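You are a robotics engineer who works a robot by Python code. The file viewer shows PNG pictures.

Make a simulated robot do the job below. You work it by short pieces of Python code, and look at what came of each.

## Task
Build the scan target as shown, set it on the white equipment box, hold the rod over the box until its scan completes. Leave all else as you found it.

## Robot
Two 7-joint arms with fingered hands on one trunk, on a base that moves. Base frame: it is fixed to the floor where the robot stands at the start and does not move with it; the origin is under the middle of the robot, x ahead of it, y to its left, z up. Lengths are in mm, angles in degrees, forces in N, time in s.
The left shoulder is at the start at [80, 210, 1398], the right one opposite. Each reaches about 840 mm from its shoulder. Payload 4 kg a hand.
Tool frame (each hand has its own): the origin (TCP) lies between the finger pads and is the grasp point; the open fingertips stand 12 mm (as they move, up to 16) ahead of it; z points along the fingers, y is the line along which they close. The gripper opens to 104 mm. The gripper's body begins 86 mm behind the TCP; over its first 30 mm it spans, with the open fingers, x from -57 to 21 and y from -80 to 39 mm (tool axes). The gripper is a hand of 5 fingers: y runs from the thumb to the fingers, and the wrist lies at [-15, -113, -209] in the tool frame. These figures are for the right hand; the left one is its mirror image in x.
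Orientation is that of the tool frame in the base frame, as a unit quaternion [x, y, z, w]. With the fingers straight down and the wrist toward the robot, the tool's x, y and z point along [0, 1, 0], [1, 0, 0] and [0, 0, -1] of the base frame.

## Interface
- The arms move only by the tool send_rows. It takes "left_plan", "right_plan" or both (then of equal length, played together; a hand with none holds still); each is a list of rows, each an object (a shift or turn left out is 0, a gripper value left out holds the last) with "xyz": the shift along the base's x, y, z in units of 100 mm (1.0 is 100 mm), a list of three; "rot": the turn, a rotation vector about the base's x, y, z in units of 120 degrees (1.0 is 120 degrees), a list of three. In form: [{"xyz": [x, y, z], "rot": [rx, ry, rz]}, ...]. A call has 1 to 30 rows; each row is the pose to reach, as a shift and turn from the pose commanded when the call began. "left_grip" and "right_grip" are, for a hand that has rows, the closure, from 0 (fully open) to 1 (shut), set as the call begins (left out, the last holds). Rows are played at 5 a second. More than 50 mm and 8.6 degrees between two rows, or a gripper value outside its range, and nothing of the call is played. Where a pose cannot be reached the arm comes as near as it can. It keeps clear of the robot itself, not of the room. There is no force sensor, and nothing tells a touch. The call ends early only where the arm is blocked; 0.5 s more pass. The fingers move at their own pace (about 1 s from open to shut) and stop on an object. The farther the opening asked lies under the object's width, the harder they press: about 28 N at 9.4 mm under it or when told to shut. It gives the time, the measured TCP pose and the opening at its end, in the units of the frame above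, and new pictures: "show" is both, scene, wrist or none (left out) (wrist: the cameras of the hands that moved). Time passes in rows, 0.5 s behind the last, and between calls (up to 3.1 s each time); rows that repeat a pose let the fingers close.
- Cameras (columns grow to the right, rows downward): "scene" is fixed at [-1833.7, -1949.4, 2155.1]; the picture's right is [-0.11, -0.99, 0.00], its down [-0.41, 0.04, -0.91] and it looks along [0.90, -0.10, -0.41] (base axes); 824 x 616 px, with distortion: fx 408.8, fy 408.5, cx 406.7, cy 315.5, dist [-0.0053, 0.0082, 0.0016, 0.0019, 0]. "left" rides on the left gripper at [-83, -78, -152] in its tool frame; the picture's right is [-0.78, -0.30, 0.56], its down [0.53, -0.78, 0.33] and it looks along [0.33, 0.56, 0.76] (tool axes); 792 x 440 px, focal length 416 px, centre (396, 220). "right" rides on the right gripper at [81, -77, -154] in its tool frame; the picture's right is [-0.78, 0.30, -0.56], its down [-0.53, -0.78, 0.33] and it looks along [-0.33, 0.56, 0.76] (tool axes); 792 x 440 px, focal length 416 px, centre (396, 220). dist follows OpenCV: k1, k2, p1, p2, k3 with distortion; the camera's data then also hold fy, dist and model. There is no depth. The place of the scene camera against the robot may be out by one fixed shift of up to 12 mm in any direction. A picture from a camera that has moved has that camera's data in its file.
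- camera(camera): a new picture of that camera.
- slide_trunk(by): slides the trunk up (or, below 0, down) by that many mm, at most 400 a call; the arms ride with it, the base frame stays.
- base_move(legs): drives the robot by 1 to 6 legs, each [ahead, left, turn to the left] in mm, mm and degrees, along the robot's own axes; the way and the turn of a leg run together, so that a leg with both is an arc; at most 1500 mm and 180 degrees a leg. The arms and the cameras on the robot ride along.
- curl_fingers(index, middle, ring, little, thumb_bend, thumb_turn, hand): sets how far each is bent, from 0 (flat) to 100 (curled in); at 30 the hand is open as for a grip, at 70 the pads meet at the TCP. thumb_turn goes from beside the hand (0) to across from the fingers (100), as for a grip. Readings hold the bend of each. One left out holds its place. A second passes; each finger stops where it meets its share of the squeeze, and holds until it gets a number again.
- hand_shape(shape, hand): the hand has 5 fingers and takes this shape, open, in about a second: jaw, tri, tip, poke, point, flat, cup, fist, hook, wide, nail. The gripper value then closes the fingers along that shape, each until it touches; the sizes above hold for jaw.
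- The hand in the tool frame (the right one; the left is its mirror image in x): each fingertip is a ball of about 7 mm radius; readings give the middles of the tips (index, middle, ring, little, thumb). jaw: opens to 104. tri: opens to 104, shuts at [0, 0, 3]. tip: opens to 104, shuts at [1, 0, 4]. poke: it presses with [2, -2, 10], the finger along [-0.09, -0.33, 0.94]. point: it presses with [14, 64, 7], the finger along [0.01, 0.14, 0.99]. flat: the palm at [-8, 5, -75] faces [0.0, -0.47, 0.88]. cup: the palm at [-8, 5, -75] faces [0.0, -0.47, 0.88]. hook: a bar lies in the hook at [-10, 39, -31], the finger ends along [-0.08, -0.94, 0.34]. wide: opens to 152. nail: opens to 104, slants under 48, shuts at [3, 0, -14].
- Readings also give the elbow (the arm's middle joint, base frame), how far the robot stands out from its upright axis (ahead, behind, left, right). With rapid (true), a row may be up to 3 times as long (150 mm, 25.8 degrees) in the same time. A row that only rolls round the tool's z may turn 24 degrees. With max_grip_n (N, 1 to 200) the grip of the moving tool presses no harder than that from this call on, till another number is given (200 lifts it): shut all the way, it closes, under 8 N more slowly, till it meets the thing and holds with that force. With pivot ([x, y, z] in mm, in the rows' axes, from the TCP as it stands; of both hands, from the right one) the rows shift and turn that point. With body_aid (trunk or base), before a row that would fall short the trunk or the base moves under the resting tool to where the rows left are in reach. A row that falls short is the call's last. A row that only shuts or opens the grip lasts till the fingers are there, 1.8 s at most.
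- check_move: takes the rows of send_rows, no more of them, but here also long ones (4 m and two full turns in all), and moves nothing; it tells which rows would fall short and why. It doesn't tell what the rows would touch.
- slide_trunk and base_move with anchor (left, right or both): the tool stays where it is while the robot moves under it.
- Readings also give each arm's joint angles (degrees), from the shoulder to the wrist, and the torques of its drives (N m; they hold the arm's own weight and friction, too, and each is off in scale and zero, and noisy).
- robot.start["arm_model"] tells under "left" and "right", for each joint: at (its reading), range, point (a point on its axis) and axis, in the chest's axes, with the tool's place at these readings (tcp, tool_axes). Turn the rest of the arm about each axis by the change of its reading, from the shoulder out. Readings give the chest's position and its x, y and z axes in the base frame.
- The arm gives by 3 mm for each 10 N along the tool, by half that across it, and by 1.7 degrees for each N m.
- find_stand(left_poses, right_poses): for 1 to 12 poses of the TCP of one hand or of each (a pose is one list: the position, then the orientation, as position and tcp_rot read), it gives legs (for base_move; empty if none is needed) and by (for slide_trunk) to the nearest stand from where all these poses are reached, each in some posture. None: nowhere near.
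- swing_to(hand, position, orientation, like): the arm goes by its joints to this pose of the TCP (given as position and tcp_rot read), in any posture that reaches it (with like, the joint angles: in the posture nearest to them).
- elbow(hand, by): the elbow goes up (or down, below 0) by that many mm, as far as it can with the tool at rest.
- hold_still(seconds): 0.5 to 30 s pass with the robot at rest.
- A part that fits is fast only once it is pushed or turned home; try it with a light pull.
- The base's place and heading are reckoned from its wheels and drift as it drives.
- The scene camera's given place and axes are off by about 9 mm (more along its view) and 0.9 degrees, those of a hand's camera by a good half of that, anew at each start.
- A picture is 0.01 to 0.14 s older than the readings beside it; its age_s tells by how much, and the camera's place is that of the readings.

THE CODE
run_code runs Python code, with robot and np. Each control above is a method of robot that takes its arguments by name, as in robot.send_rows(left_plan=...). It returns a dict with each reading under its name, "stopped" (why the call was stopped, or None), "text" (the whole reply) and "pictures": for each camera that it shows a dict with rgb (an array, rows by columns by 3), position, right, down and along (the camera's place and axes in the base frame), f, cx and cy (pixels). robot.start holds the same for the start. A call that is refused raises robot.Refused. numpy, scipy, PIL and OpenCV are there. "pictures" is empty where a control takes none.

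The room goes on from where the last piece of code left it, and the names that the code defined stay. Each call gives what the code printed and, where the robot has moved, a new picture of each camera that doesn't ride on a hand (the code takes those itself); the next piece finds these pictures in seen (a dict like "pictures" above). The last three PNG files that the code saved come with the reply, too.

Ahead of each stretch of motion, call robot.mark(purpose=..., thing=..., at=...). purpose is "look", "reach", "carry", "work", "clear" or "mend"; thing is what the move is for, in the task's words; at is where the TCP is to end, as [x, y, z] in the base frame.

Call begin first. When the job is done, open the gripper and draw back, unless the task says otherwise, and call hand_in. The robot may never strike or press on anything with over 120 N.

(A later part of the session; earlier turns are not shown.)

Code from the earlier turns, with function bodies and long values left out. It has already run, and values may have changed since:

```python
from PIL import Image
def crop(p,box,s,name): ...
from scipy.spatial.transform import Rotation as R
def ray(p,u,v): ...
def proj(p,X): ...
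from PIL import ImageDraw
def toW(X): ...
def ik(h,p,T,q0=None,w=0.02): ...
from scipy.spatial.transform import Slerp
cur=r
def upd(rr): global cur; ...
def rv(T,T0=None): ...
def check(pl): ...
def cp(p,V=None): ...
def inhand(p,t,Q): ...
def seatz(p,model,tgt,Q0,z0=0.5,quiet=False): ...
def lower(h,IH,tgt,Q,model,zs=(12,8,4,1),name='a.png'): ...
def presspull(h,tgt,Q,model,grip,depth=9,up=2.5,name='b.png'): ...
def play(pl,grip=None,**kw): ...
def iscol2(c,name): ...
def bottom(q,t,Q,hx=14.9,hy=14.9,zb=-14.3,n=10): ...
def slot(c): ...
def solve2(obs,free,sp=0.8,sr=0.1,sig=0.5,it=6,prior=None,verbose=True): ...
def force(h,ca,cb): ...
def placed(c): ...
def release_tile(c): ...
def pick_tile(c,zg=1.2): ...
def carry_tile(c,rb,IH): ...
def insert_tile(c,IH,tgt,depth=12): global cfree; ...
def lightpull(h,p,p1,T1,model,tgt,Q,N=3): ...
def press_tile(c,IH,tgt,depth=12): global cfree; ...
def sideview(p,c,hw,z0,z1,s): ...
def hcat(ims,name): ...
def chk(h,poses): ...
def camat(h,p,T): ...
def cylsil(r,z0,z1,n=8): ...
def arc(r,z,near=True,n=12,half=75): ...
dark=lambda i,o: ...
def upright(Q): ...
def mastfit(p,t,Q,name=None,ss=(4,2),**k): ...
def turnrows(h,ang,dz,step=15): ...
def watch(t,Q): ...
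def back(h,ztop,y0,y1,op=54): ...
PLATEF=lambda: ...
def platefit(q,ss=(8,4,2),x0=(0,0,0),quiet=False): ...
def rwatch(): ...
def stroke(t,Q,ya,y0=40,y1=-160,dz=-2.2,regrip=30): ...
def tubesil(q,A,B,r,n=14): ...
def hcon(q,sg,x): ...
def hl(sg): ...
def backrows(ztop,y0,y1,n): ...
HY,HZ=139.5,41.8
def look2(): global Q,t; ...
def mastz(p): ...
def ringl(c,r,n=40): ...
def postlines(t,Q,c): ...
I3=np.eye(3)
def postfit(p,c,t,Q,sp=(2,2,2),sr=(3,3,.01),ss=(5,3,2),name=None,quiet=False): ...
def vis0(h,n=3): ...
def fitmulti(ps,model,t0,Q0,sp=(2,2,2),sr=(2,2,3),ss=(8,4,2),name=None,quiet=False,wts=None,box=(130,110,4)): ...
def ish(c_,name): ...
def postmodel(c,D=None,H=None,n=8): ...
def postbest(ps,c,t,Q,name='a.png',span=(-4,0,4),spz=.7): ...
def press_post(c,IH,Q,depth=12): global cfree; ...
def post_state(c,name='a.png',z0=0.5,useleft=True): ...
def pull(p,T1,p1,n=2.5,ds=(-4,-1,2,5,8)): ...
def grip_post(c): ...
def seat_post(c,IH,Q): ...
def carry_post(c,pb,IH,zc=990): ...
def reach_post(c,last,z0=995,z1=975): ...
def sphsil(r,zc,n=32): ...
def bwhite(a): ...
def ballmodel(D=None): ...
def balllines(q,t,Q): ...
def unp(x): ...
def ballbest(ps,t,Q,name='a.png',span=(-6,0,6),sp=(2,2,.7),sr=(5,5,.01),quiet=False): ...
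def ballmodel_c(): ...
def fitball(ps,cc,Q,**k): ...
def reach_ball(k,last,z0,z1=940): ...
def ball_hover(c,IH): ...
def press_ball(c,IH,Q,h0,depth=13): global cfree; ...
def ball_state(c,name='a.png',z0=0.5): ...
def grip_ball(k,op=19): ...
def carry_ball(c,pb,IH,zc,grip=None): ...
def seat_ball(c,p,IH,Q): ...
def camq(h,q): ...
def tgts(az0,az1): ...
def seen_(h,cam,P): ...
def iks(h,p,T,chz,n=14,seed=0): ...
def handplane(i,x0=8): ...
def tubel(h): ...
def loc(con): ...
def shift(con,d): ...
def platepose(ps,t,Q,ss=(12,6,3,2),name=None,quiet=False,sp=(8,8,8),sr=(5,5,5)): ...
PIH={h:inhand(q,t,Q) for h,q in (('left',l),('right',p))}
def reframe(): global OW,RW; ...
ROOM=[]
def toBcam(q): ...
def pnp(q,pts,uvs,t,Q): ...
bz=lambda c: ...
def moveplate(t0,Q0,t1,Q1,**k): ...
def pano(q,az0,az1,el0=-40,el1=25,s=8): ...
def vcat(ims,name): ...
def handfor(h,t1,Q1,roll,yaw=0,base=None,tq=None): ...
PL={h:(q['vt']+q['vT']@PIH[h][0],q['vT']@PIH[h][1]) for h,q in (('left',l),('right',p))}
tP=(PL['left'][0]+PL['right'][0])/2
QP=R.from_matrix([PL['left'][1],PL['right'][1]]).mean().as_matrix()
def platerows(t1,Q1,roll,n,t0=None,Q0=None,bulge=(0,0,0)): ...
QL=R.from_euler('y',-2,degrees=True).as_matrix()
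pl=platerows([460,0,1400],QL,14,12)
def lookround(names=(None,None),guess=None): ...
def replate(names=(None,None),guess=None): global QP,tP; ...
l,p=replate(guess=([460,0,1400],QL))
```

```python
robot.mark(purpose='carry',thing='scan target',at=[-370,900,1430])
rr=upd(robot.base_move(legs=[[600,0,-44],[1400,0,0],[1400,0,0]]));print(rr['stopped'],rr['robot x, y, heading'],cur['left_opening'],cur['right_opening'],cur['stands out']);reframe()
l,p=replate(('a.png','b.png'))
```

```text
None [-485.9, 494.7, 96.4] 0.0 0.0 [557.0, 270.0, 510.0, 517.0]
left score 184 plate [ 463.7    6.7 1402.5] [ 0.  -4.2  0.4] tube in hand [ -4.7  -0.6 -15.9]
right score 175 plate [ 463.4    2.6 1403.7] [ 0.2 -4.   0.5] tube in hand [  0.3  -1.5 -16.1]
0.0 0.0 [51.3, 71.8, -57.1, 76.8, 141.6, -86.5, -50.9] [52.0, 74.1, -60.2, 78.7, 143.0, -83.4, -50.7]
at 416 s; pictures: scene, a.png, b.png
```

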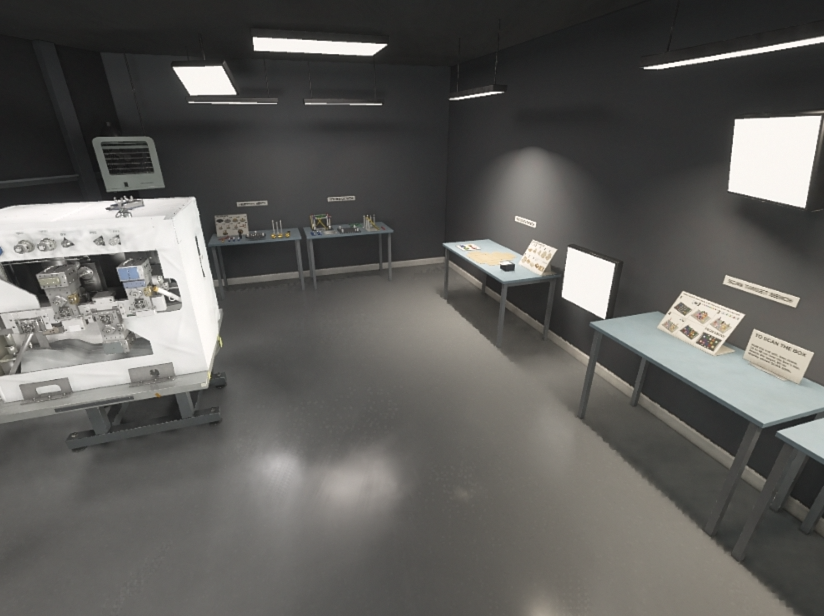

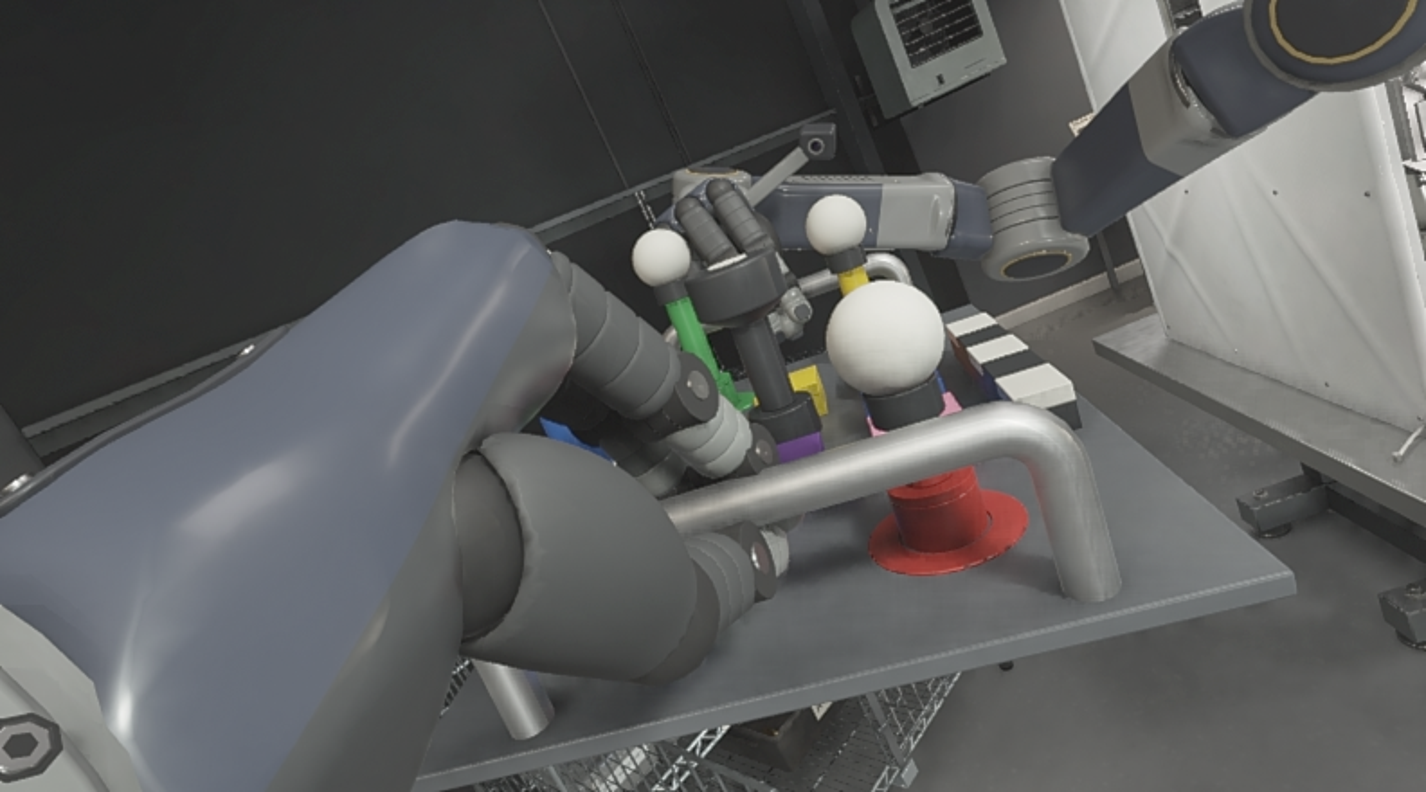

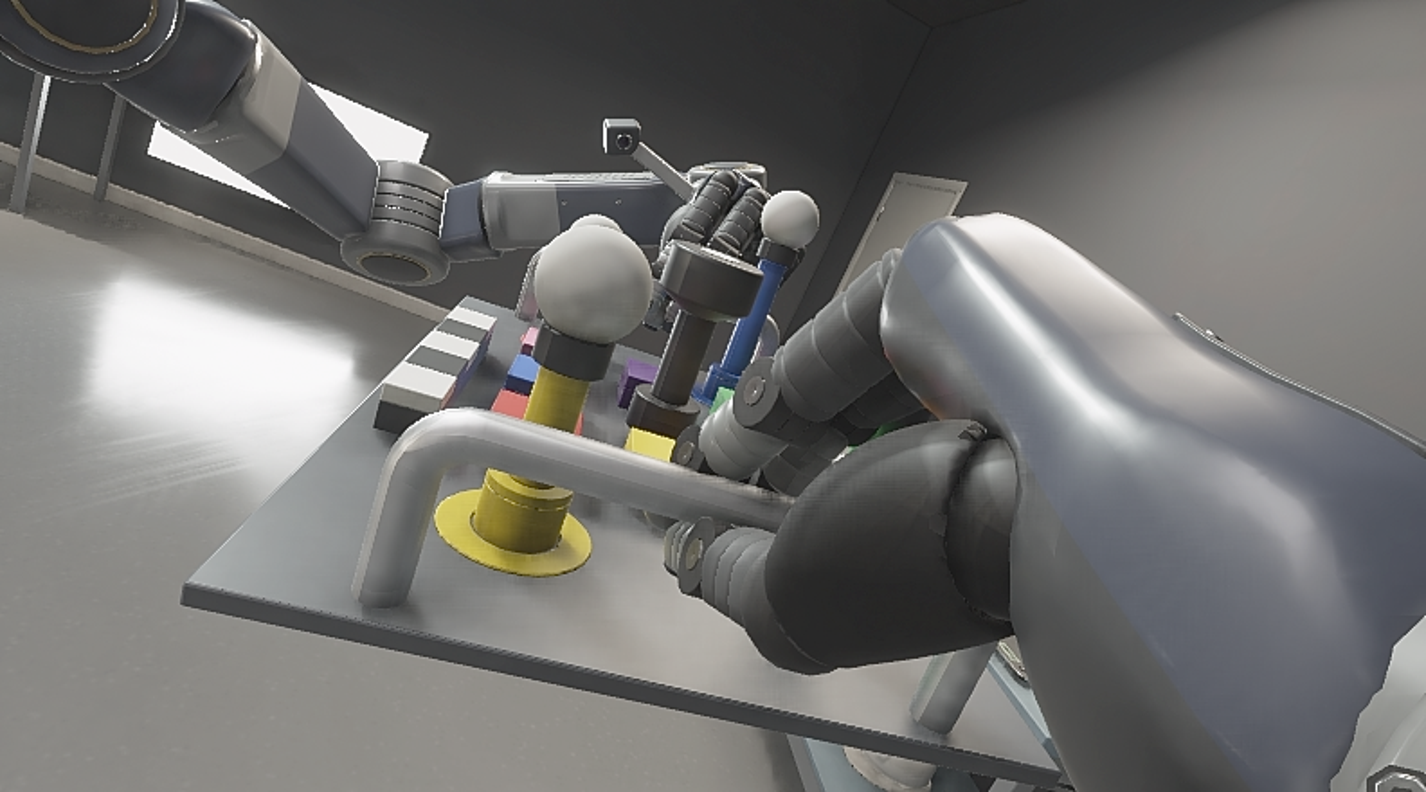

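```python
q=toBcam(cp(vis0('left',16)));QL1=q;vcat([pano(q,-45,55,-50,12,14)],'a.png');print(q['position'])
crop(q,(560,0,792,380),4,'b.png')
```

```text
[-828.5  873.7 1503.9]
at 416 s; pictures: a.png, b.png
```

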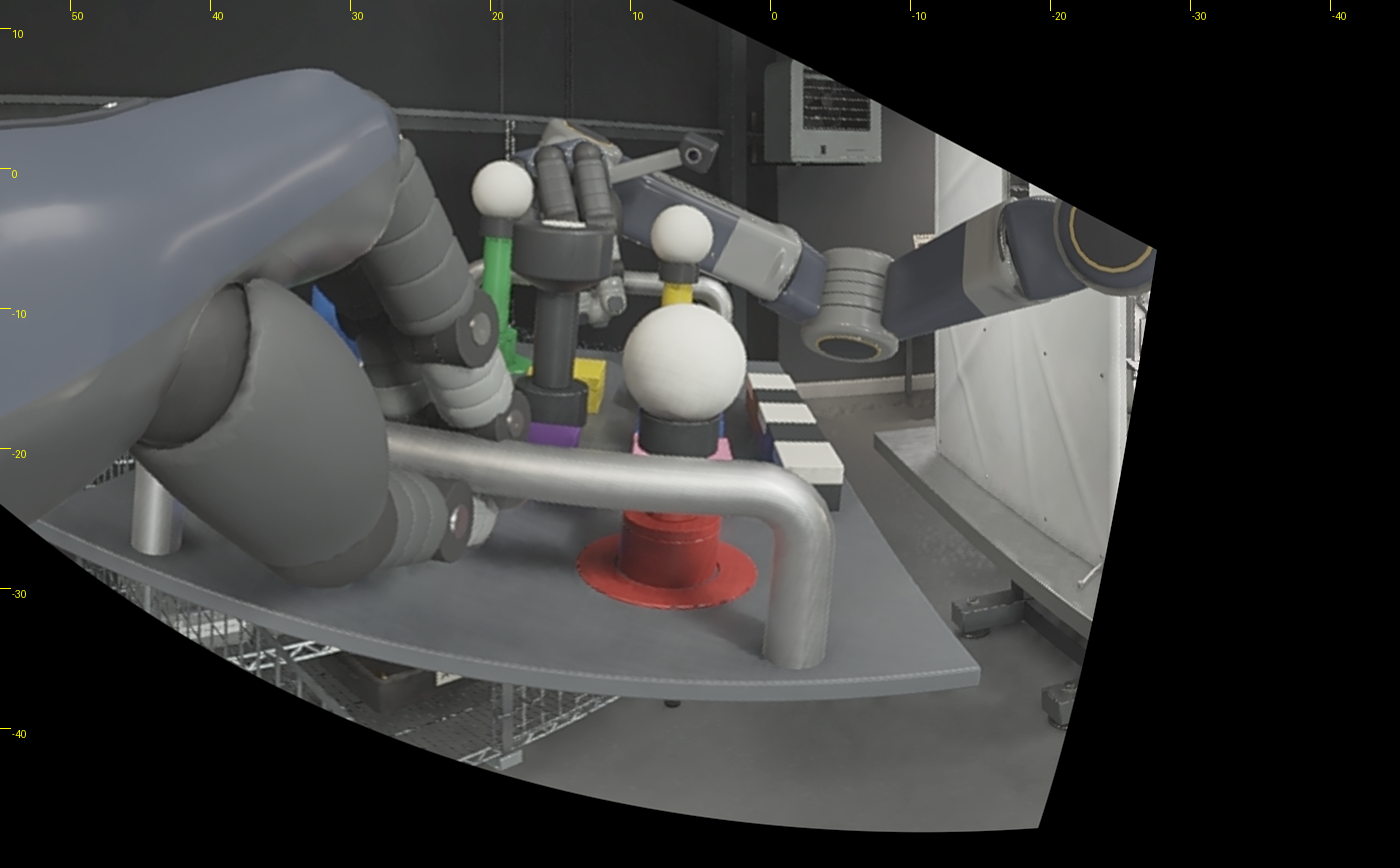

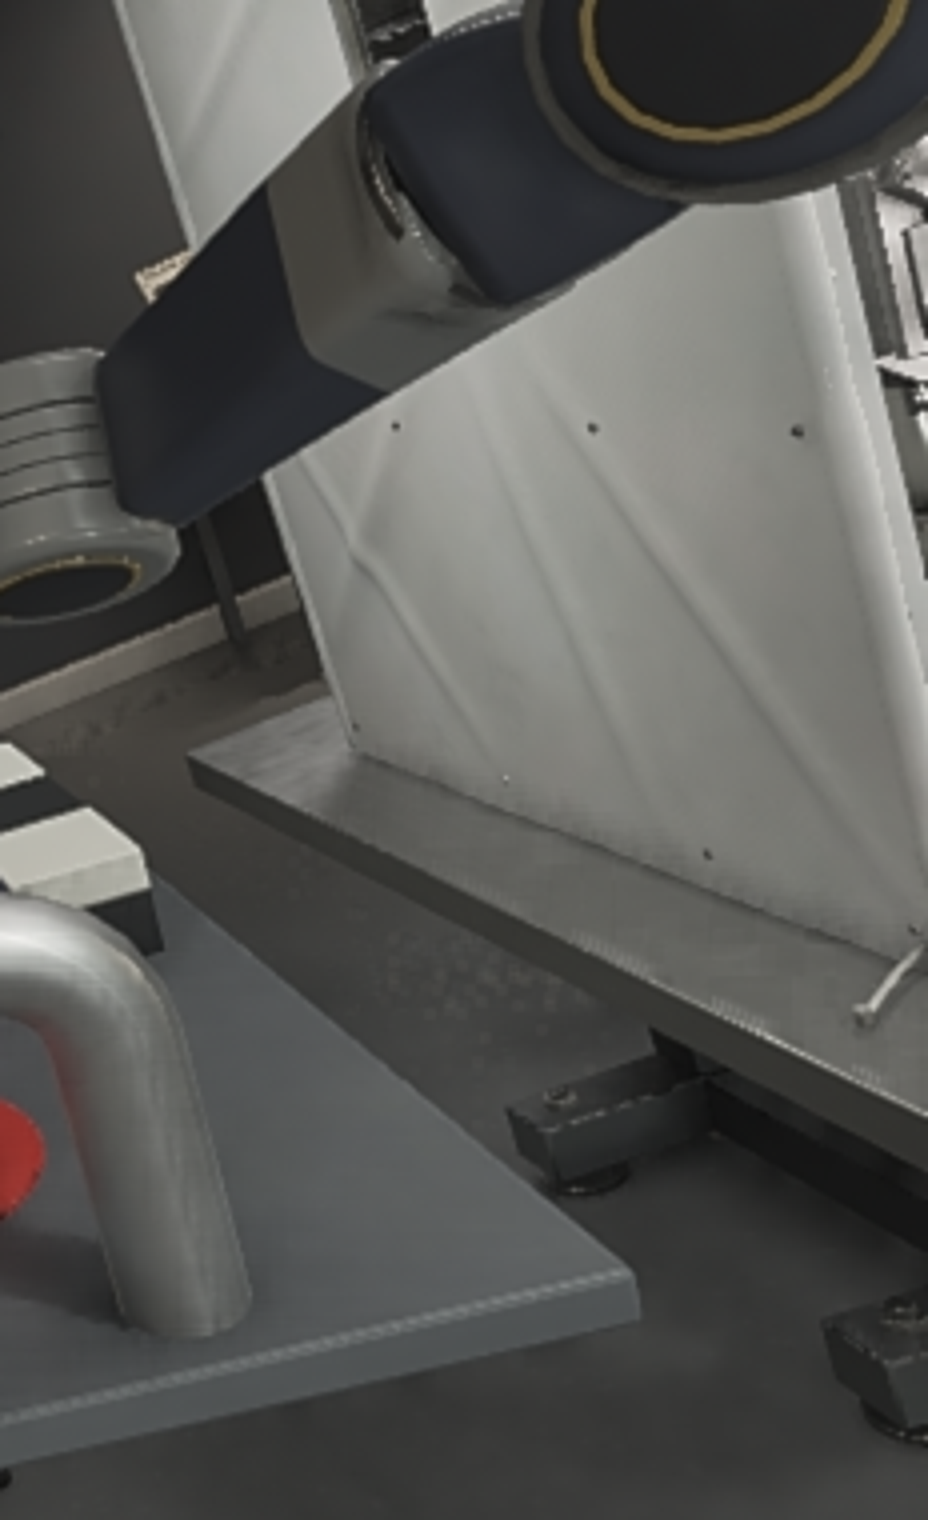

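```python
robot.mark(purpose='carry',thing='scan target',at=[-150,850,1430])
rr=upd(robot.base_move(legs=[[0,0,-36]]));print(rr['stopped'],rr['robot x, y, heading']);reframe()
l,p=replate(('a.png',None));q=toBcam(cp(vis0('left',16)));QL2=q;print(q['position'])
vcat([pano(q,-65,-5,-50,15,20)],'b.png')
```

```text
None [-482.2, 493.4, 60.7]
left score 171 plate [ 463.7   11.6 1403.1] [-0.1 -4.2  0.4] tube in hand [ -4.5  -0.5 -15.4]
right score 170 plate [ 460.9    7.8 1401.2] [ 0.1 -4.   0.5] tube in hand [ -0.1  -1.3 -15.7]
0.0 0.0 [51.3, 71.7, -57.1, 76.8, 141.5, -86.3, -50.8] [51.9, 73.9, -60.2, 78.8, 142.8, -83.2, -50.6]
[-544.3 1003.2 1504.2]
at 419 s; pictures: scene, a.png, b.png
```

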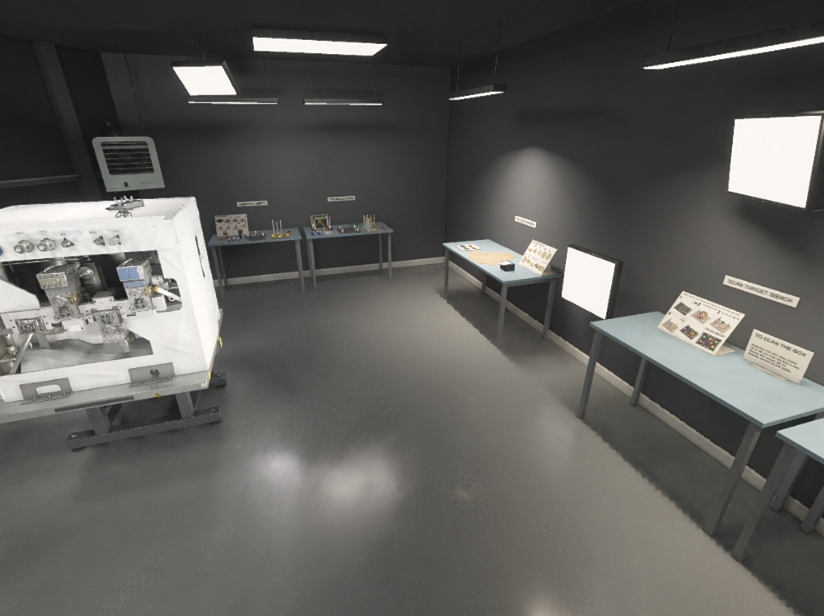

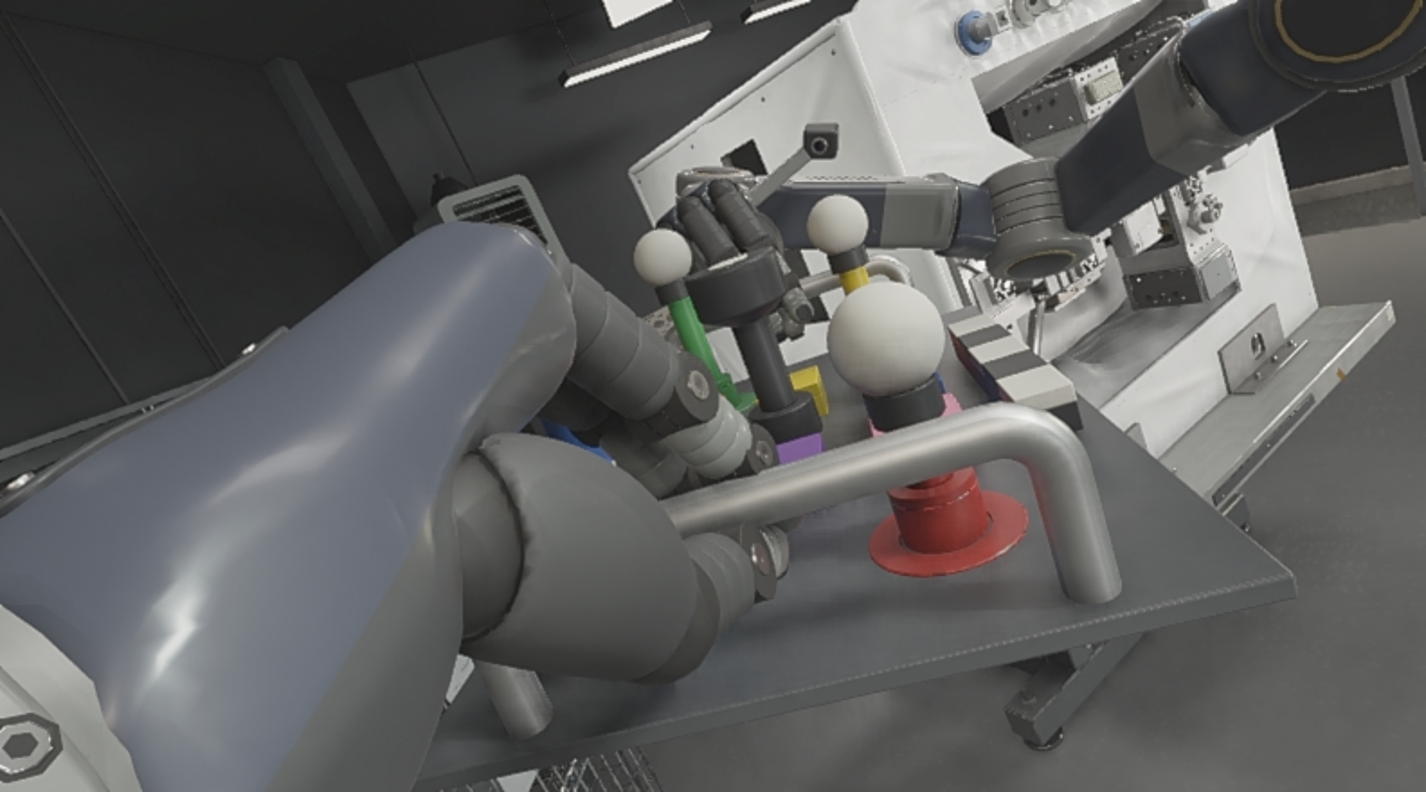

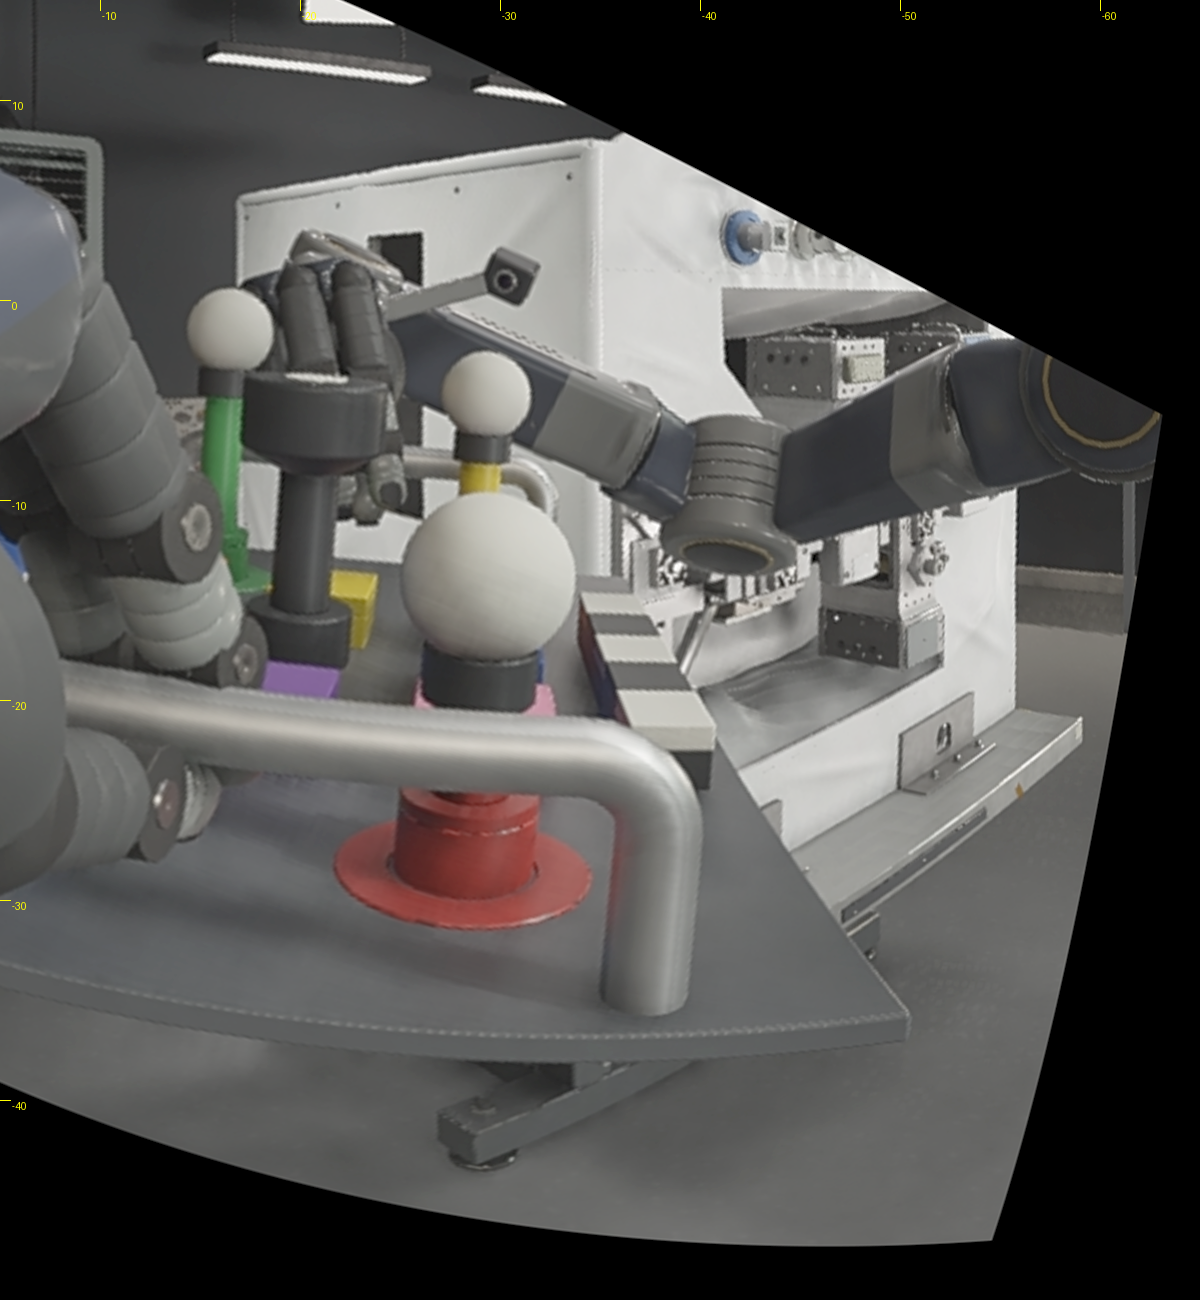

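```python
robot.mark(purpose='carry',thing='scan target',at=[-130,830,1780])
pl=platerows([450,0,1755],QL,10,12);check(pl);play(pl)
l,p=replate(('a.png',None),guess=([450,0,1755],QL));q=toBcam(cp(vis0('left',16)));QL3=q;print(q['position'],cur['left_elbow'],toW(cur['left_elbow']),toW(cur['right_elbow']))
vcat([pano(q,-62,-12,-14,6,30)],'b.png')
```

```text
every row is in reach
left fingertips at the last pose, as now bent (base frame): [[-374.0, 935.0, 1791.0], [-368.0, 952.0, 1786.0], [-399.0, 1005.0, 1816.0], [-395.0, 1017.0, 1816.0], [-374.0, 945.0, 1784.0]]
right fingertips at the last pose, as now bent (base frame): [[-160.0, 810.0, 1789.0], [-147.0, 823.0, 1783.0], [-89.0, 825.0, 1817.0], [-79.0, 834.0, 1816.0], [-152.0, 815.0, 1784.0]]
left score 90 plate [ 452.1    1.9 1756. ] [ 0.1 -4.3 -0.1] tube in hand [ -4.7  -1.5 -15.9]
right score 117 plate [ 451.7   -3.  1755.8] [ 0.3 -4.1  0. ] tube in hand [  0.5  -1.5 -17.2]
0.0 0.0 [22.3, 110.3, -7.4, 36.7, 121.5, -99.6, -17.6] [22.0, 110.7, -3.3, 37.0, 116.7, -102.3, -15.8]
[-545.2  997.4 1833.1] [-594.0, 954.9, 1553.3] [ 347.7  323.3 1553.3] [ 346.6 -317.2 1554.9]
at 424 s; pictures: scene, a.png, b.png
```

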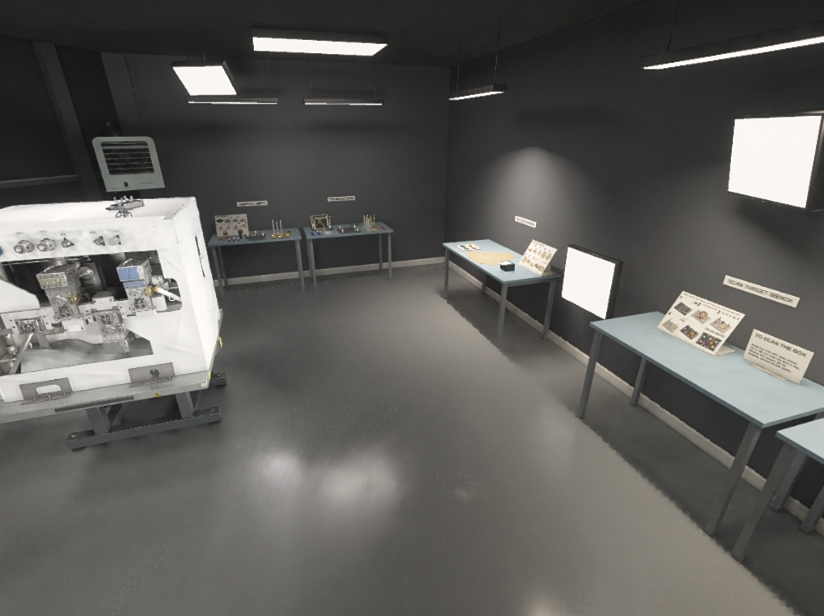

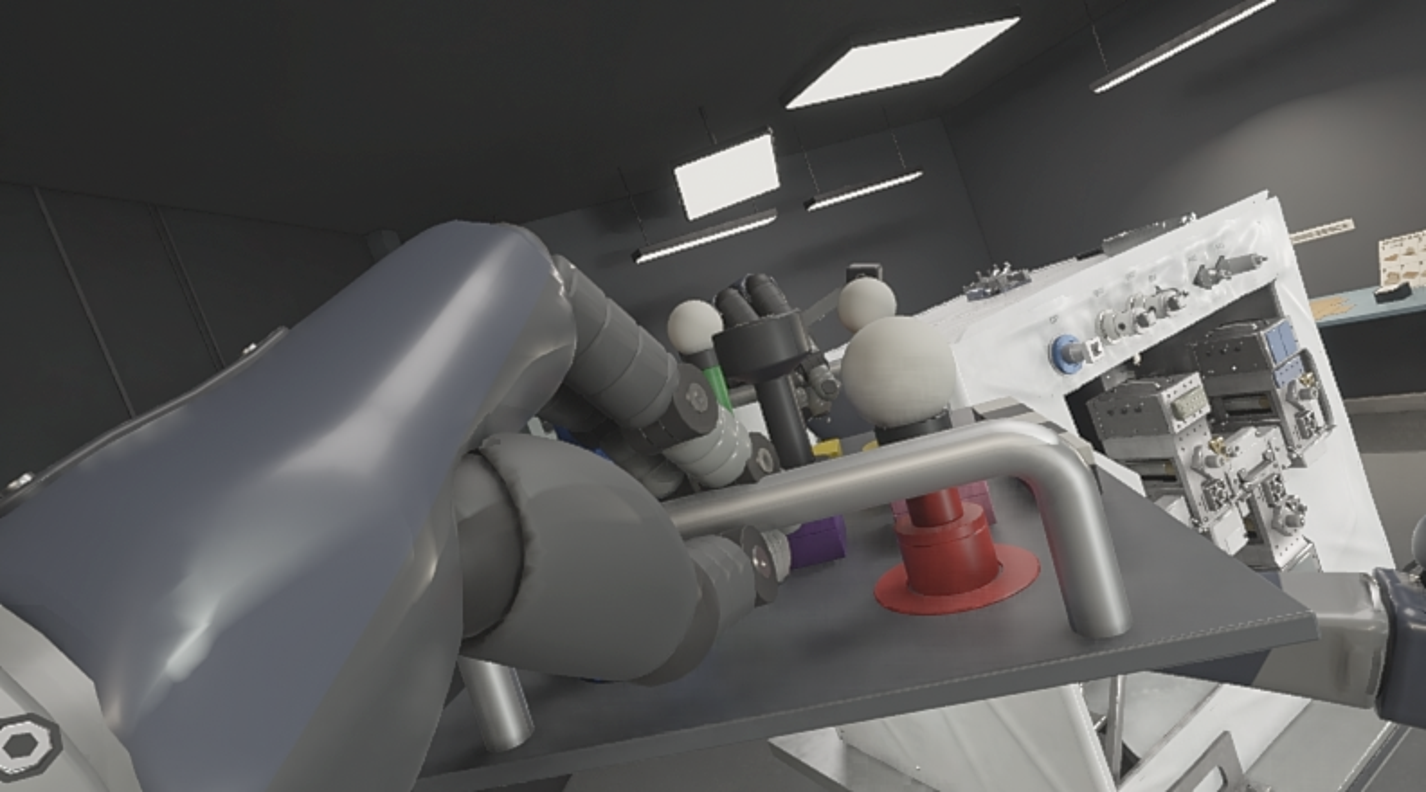

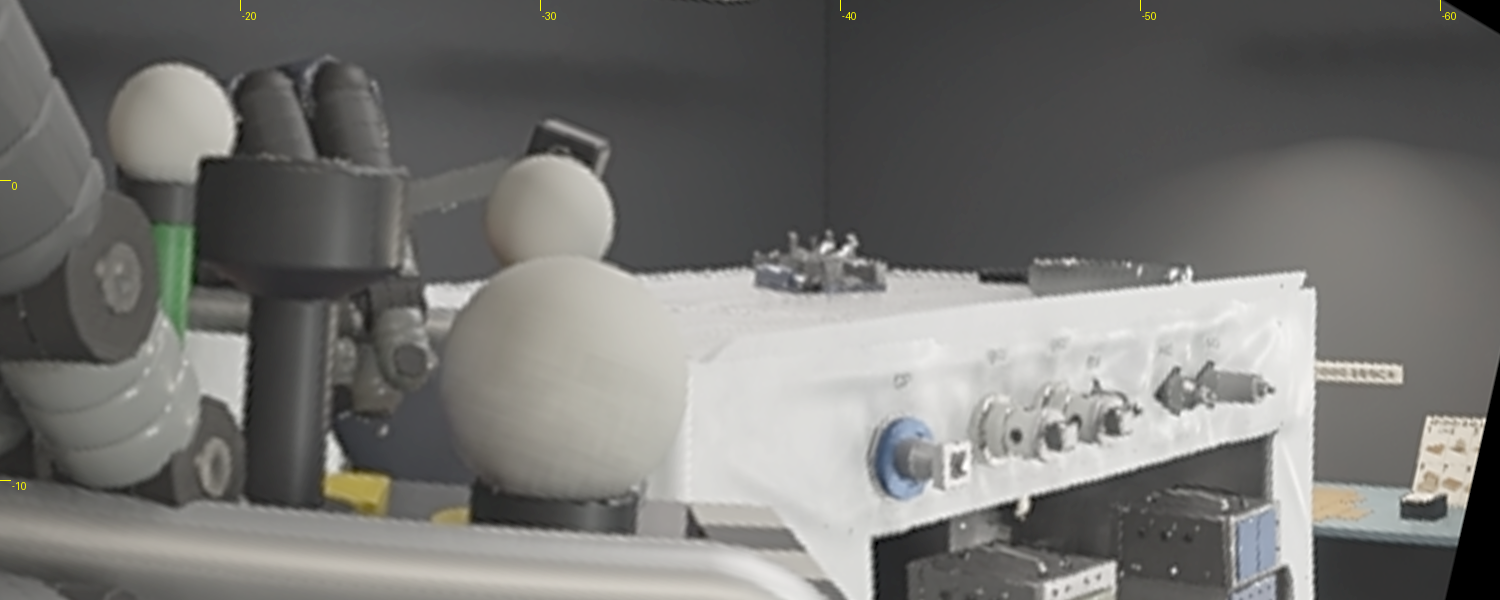

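```python
def gridcrop(p,box,s,step=10,gam=1.0,lo=0,hi=255):
    a=np.clip((p['rgb'].astype(float)-lo)/(hi-lo),0,1)**gam*255
    im=Image.fromarray(a.astype(np.uint8)).crop(box);im=im.resize((int(im.width*s),int(im.height*s)),Image.BICUBIC);d=ImageDraw.Draw(im)
    for u in range(-(-box[0]//step)*step,box[2],step): x=(u+.5-box[0])*s;d.line([x,0,x,8],fill=(255,0,0));d.text((x+2,8),str(u),fill=(255,0,0))
    for v in range(-(-box[1]//step)*step,box[3],step): y=(v+.5-box[1])*s;d.line([0,y,8,y],fill=(255,0,0));d.text((10,y-4),str(v),fill=(255,0,0))
    return im
gridcrop(QL2,(440,0,600,70),9,gam=1.6,lo=30,hi=230).save('a.png');gridcrop(QL3,(490,140,650,230),9,gam=1.6,lo=30,hi=230).save('b.png');gridcrop(QL3,(580,95,730,175),9,gam=1,lo=30,hi=230).save('c.png')
```

```text
at 424 s; pictures: a.png, b.png, c.png
```

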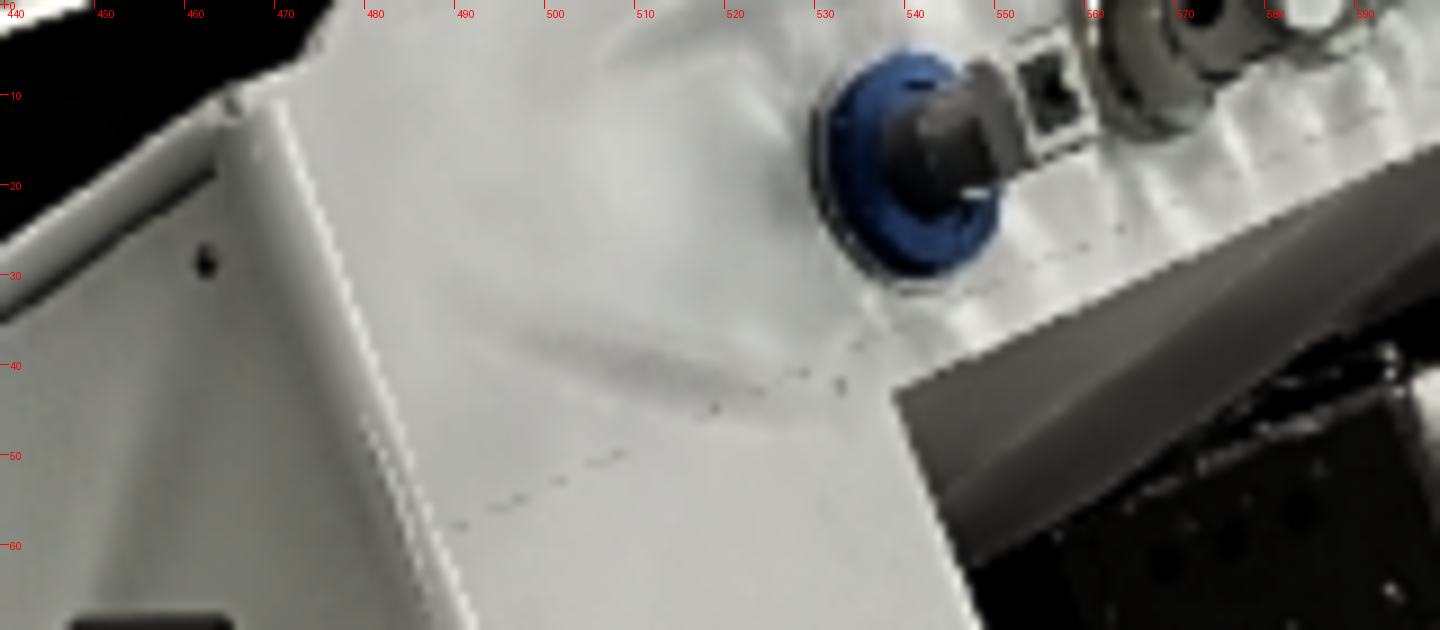

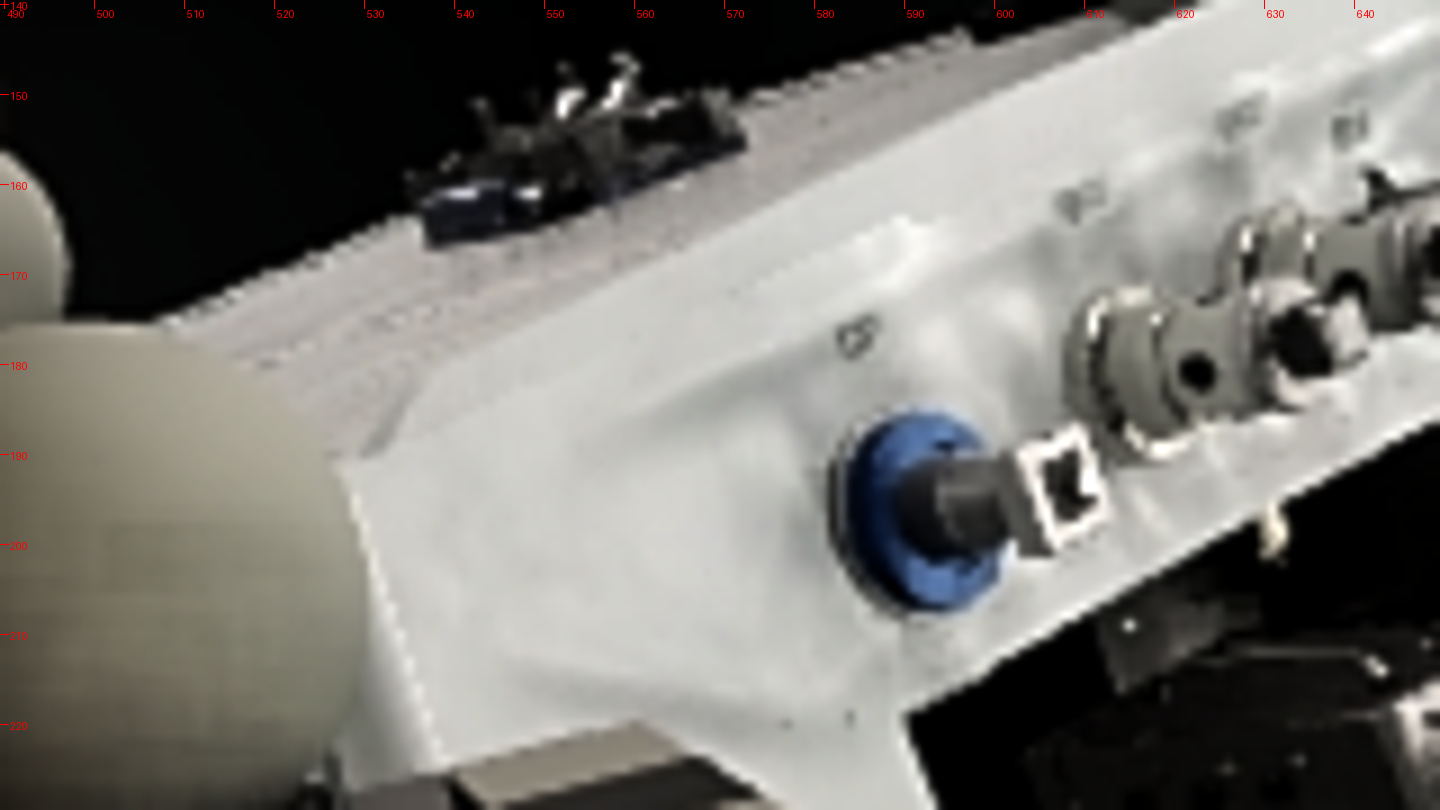

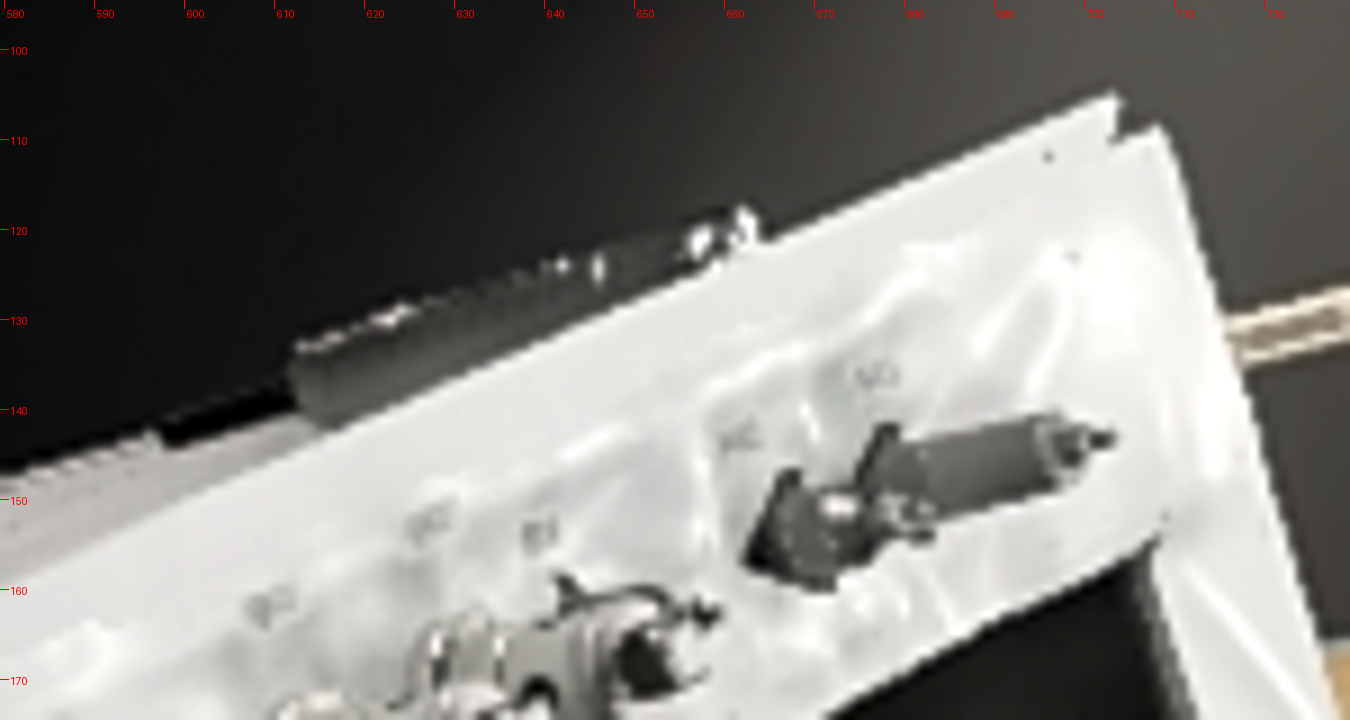

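```python
def tri2(obs):
    A=np.zeros((3,3));b=np.zeros(3)
    for q,(u,v) in obs: o,d=ray(q,u,v);M=np.eye(3)-np.outer(d,d);A+=M;b+=M@o
    X=np.linalg.solve(A,b);return X,[float(np.linalg.norm(proj(q,X)-np.array(uv)).round(2)) for q,uv in obs]
T3={}
for nm,a,b in [('corner',(470,9.5),(527,191.3)),('lip0',(472.5,6.5),(531.3,190)),('knobtip',(556,9.5),(607,193.7)),('blue',(540.5,17.3),(591.8,196)),('opening',(538.3,42.8),(590,218.8)),('dot',(533,42.3),(584,219.2)),('k2hole',(573.5,0.5),(622.3,180.7))]:
    X,e=tri2([(QL2,a),(QL3,b)]);T3[nm]=X;print(nm,X.round(1),e)
C=T3['corner'];n_=np.array([np.cos(np.radians(11.8)),np.sin(np.radians(11.8)),0]);v_=np.array([-n_[1],n_[0],0])
for k in T3: print(k,'in',((T3[k]-C)@n_).round(),'along',(-(T3[k]-C)@v_).round())
def onface(q,u,v,w=0):
    o,d=ray(q,u,v);X=o+d*((C-w*n_-o)@n_)/(d@n_);return np.array([-(X-C)@v_,X[2]]).round(1)
for nm,uv in dict(lipA=(536.5,182),lipB=(600,151),lipC=(703,104.7),FR=(708.5,108.3),k2=(614,180.5),k3=(631,171),k4=(665,155),k5=(677,146)).items(): print(nm,onface(QL3,*uv))
for nm,uv in dict(k2tip=(637,176),k3tip=(653,168),k5tip=(702,143)).items(): print(nm,[onface(QL3,*uv,w) for w in (60,80,100,120)])
```

```text
corner [ 567.   221.5 1689.1] [0.33, 0.31]
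lip0 [ 545.2  223.2 1690.5] [1.09, 1.0]
knobtip [ 517.6  -21.3 1587.8] [0.1, 0.09]
blue [ 572.2   -9.9 1589.7] [0.54, 0.5]
opening [ 574.    26.6 1522.6] [0.85, 0.79]
dot [ 570.5   50.2 1530.6] [0.19, 0.17]
k2hole [ 567.2 -146.5 1595.1] [0.38, 0.35]
corner in 0.0 along 0.0
lip0 in -21.0 along -6.0
knobtip in -98.0 along 228.0
blue in -42.0 along 228.0
opening in -33.0 along 192.0
dot in -32.0 along 168.0
k2hole in -75.0 along 360.0
lipA [  54.7 1703.1]
lipB [ 412.6 1709. ]
lipC [1233.7 1706.2]
FR [1272.3 1680.4]
k2 [ 434.  1589.3]
k3 [ 550.9 1590.9]
k4 [ 805.8 1583.5]
k5 [ 913.9 1593.2]
k2tip [array([ 476. , 1580.3]), array([ 442.4, 1586.1]), array([ 408.8, 1591.9]), array([ 375.1, 1597.7])]
k3tip [array([ 586.6, 1577.7]), array([ 550.5, 1583.6]), array([ 514.3, 1589.4]), array([ 478.1, 1595.3])]
k5tip [array([ 982.6, 1570.4]), array([ 937.3, 1576.4]), array([ 892.1, 1582.5]), array([ 846.8, 1588.5])]
at 424 s; pictures: none, as the robot has not moved
```

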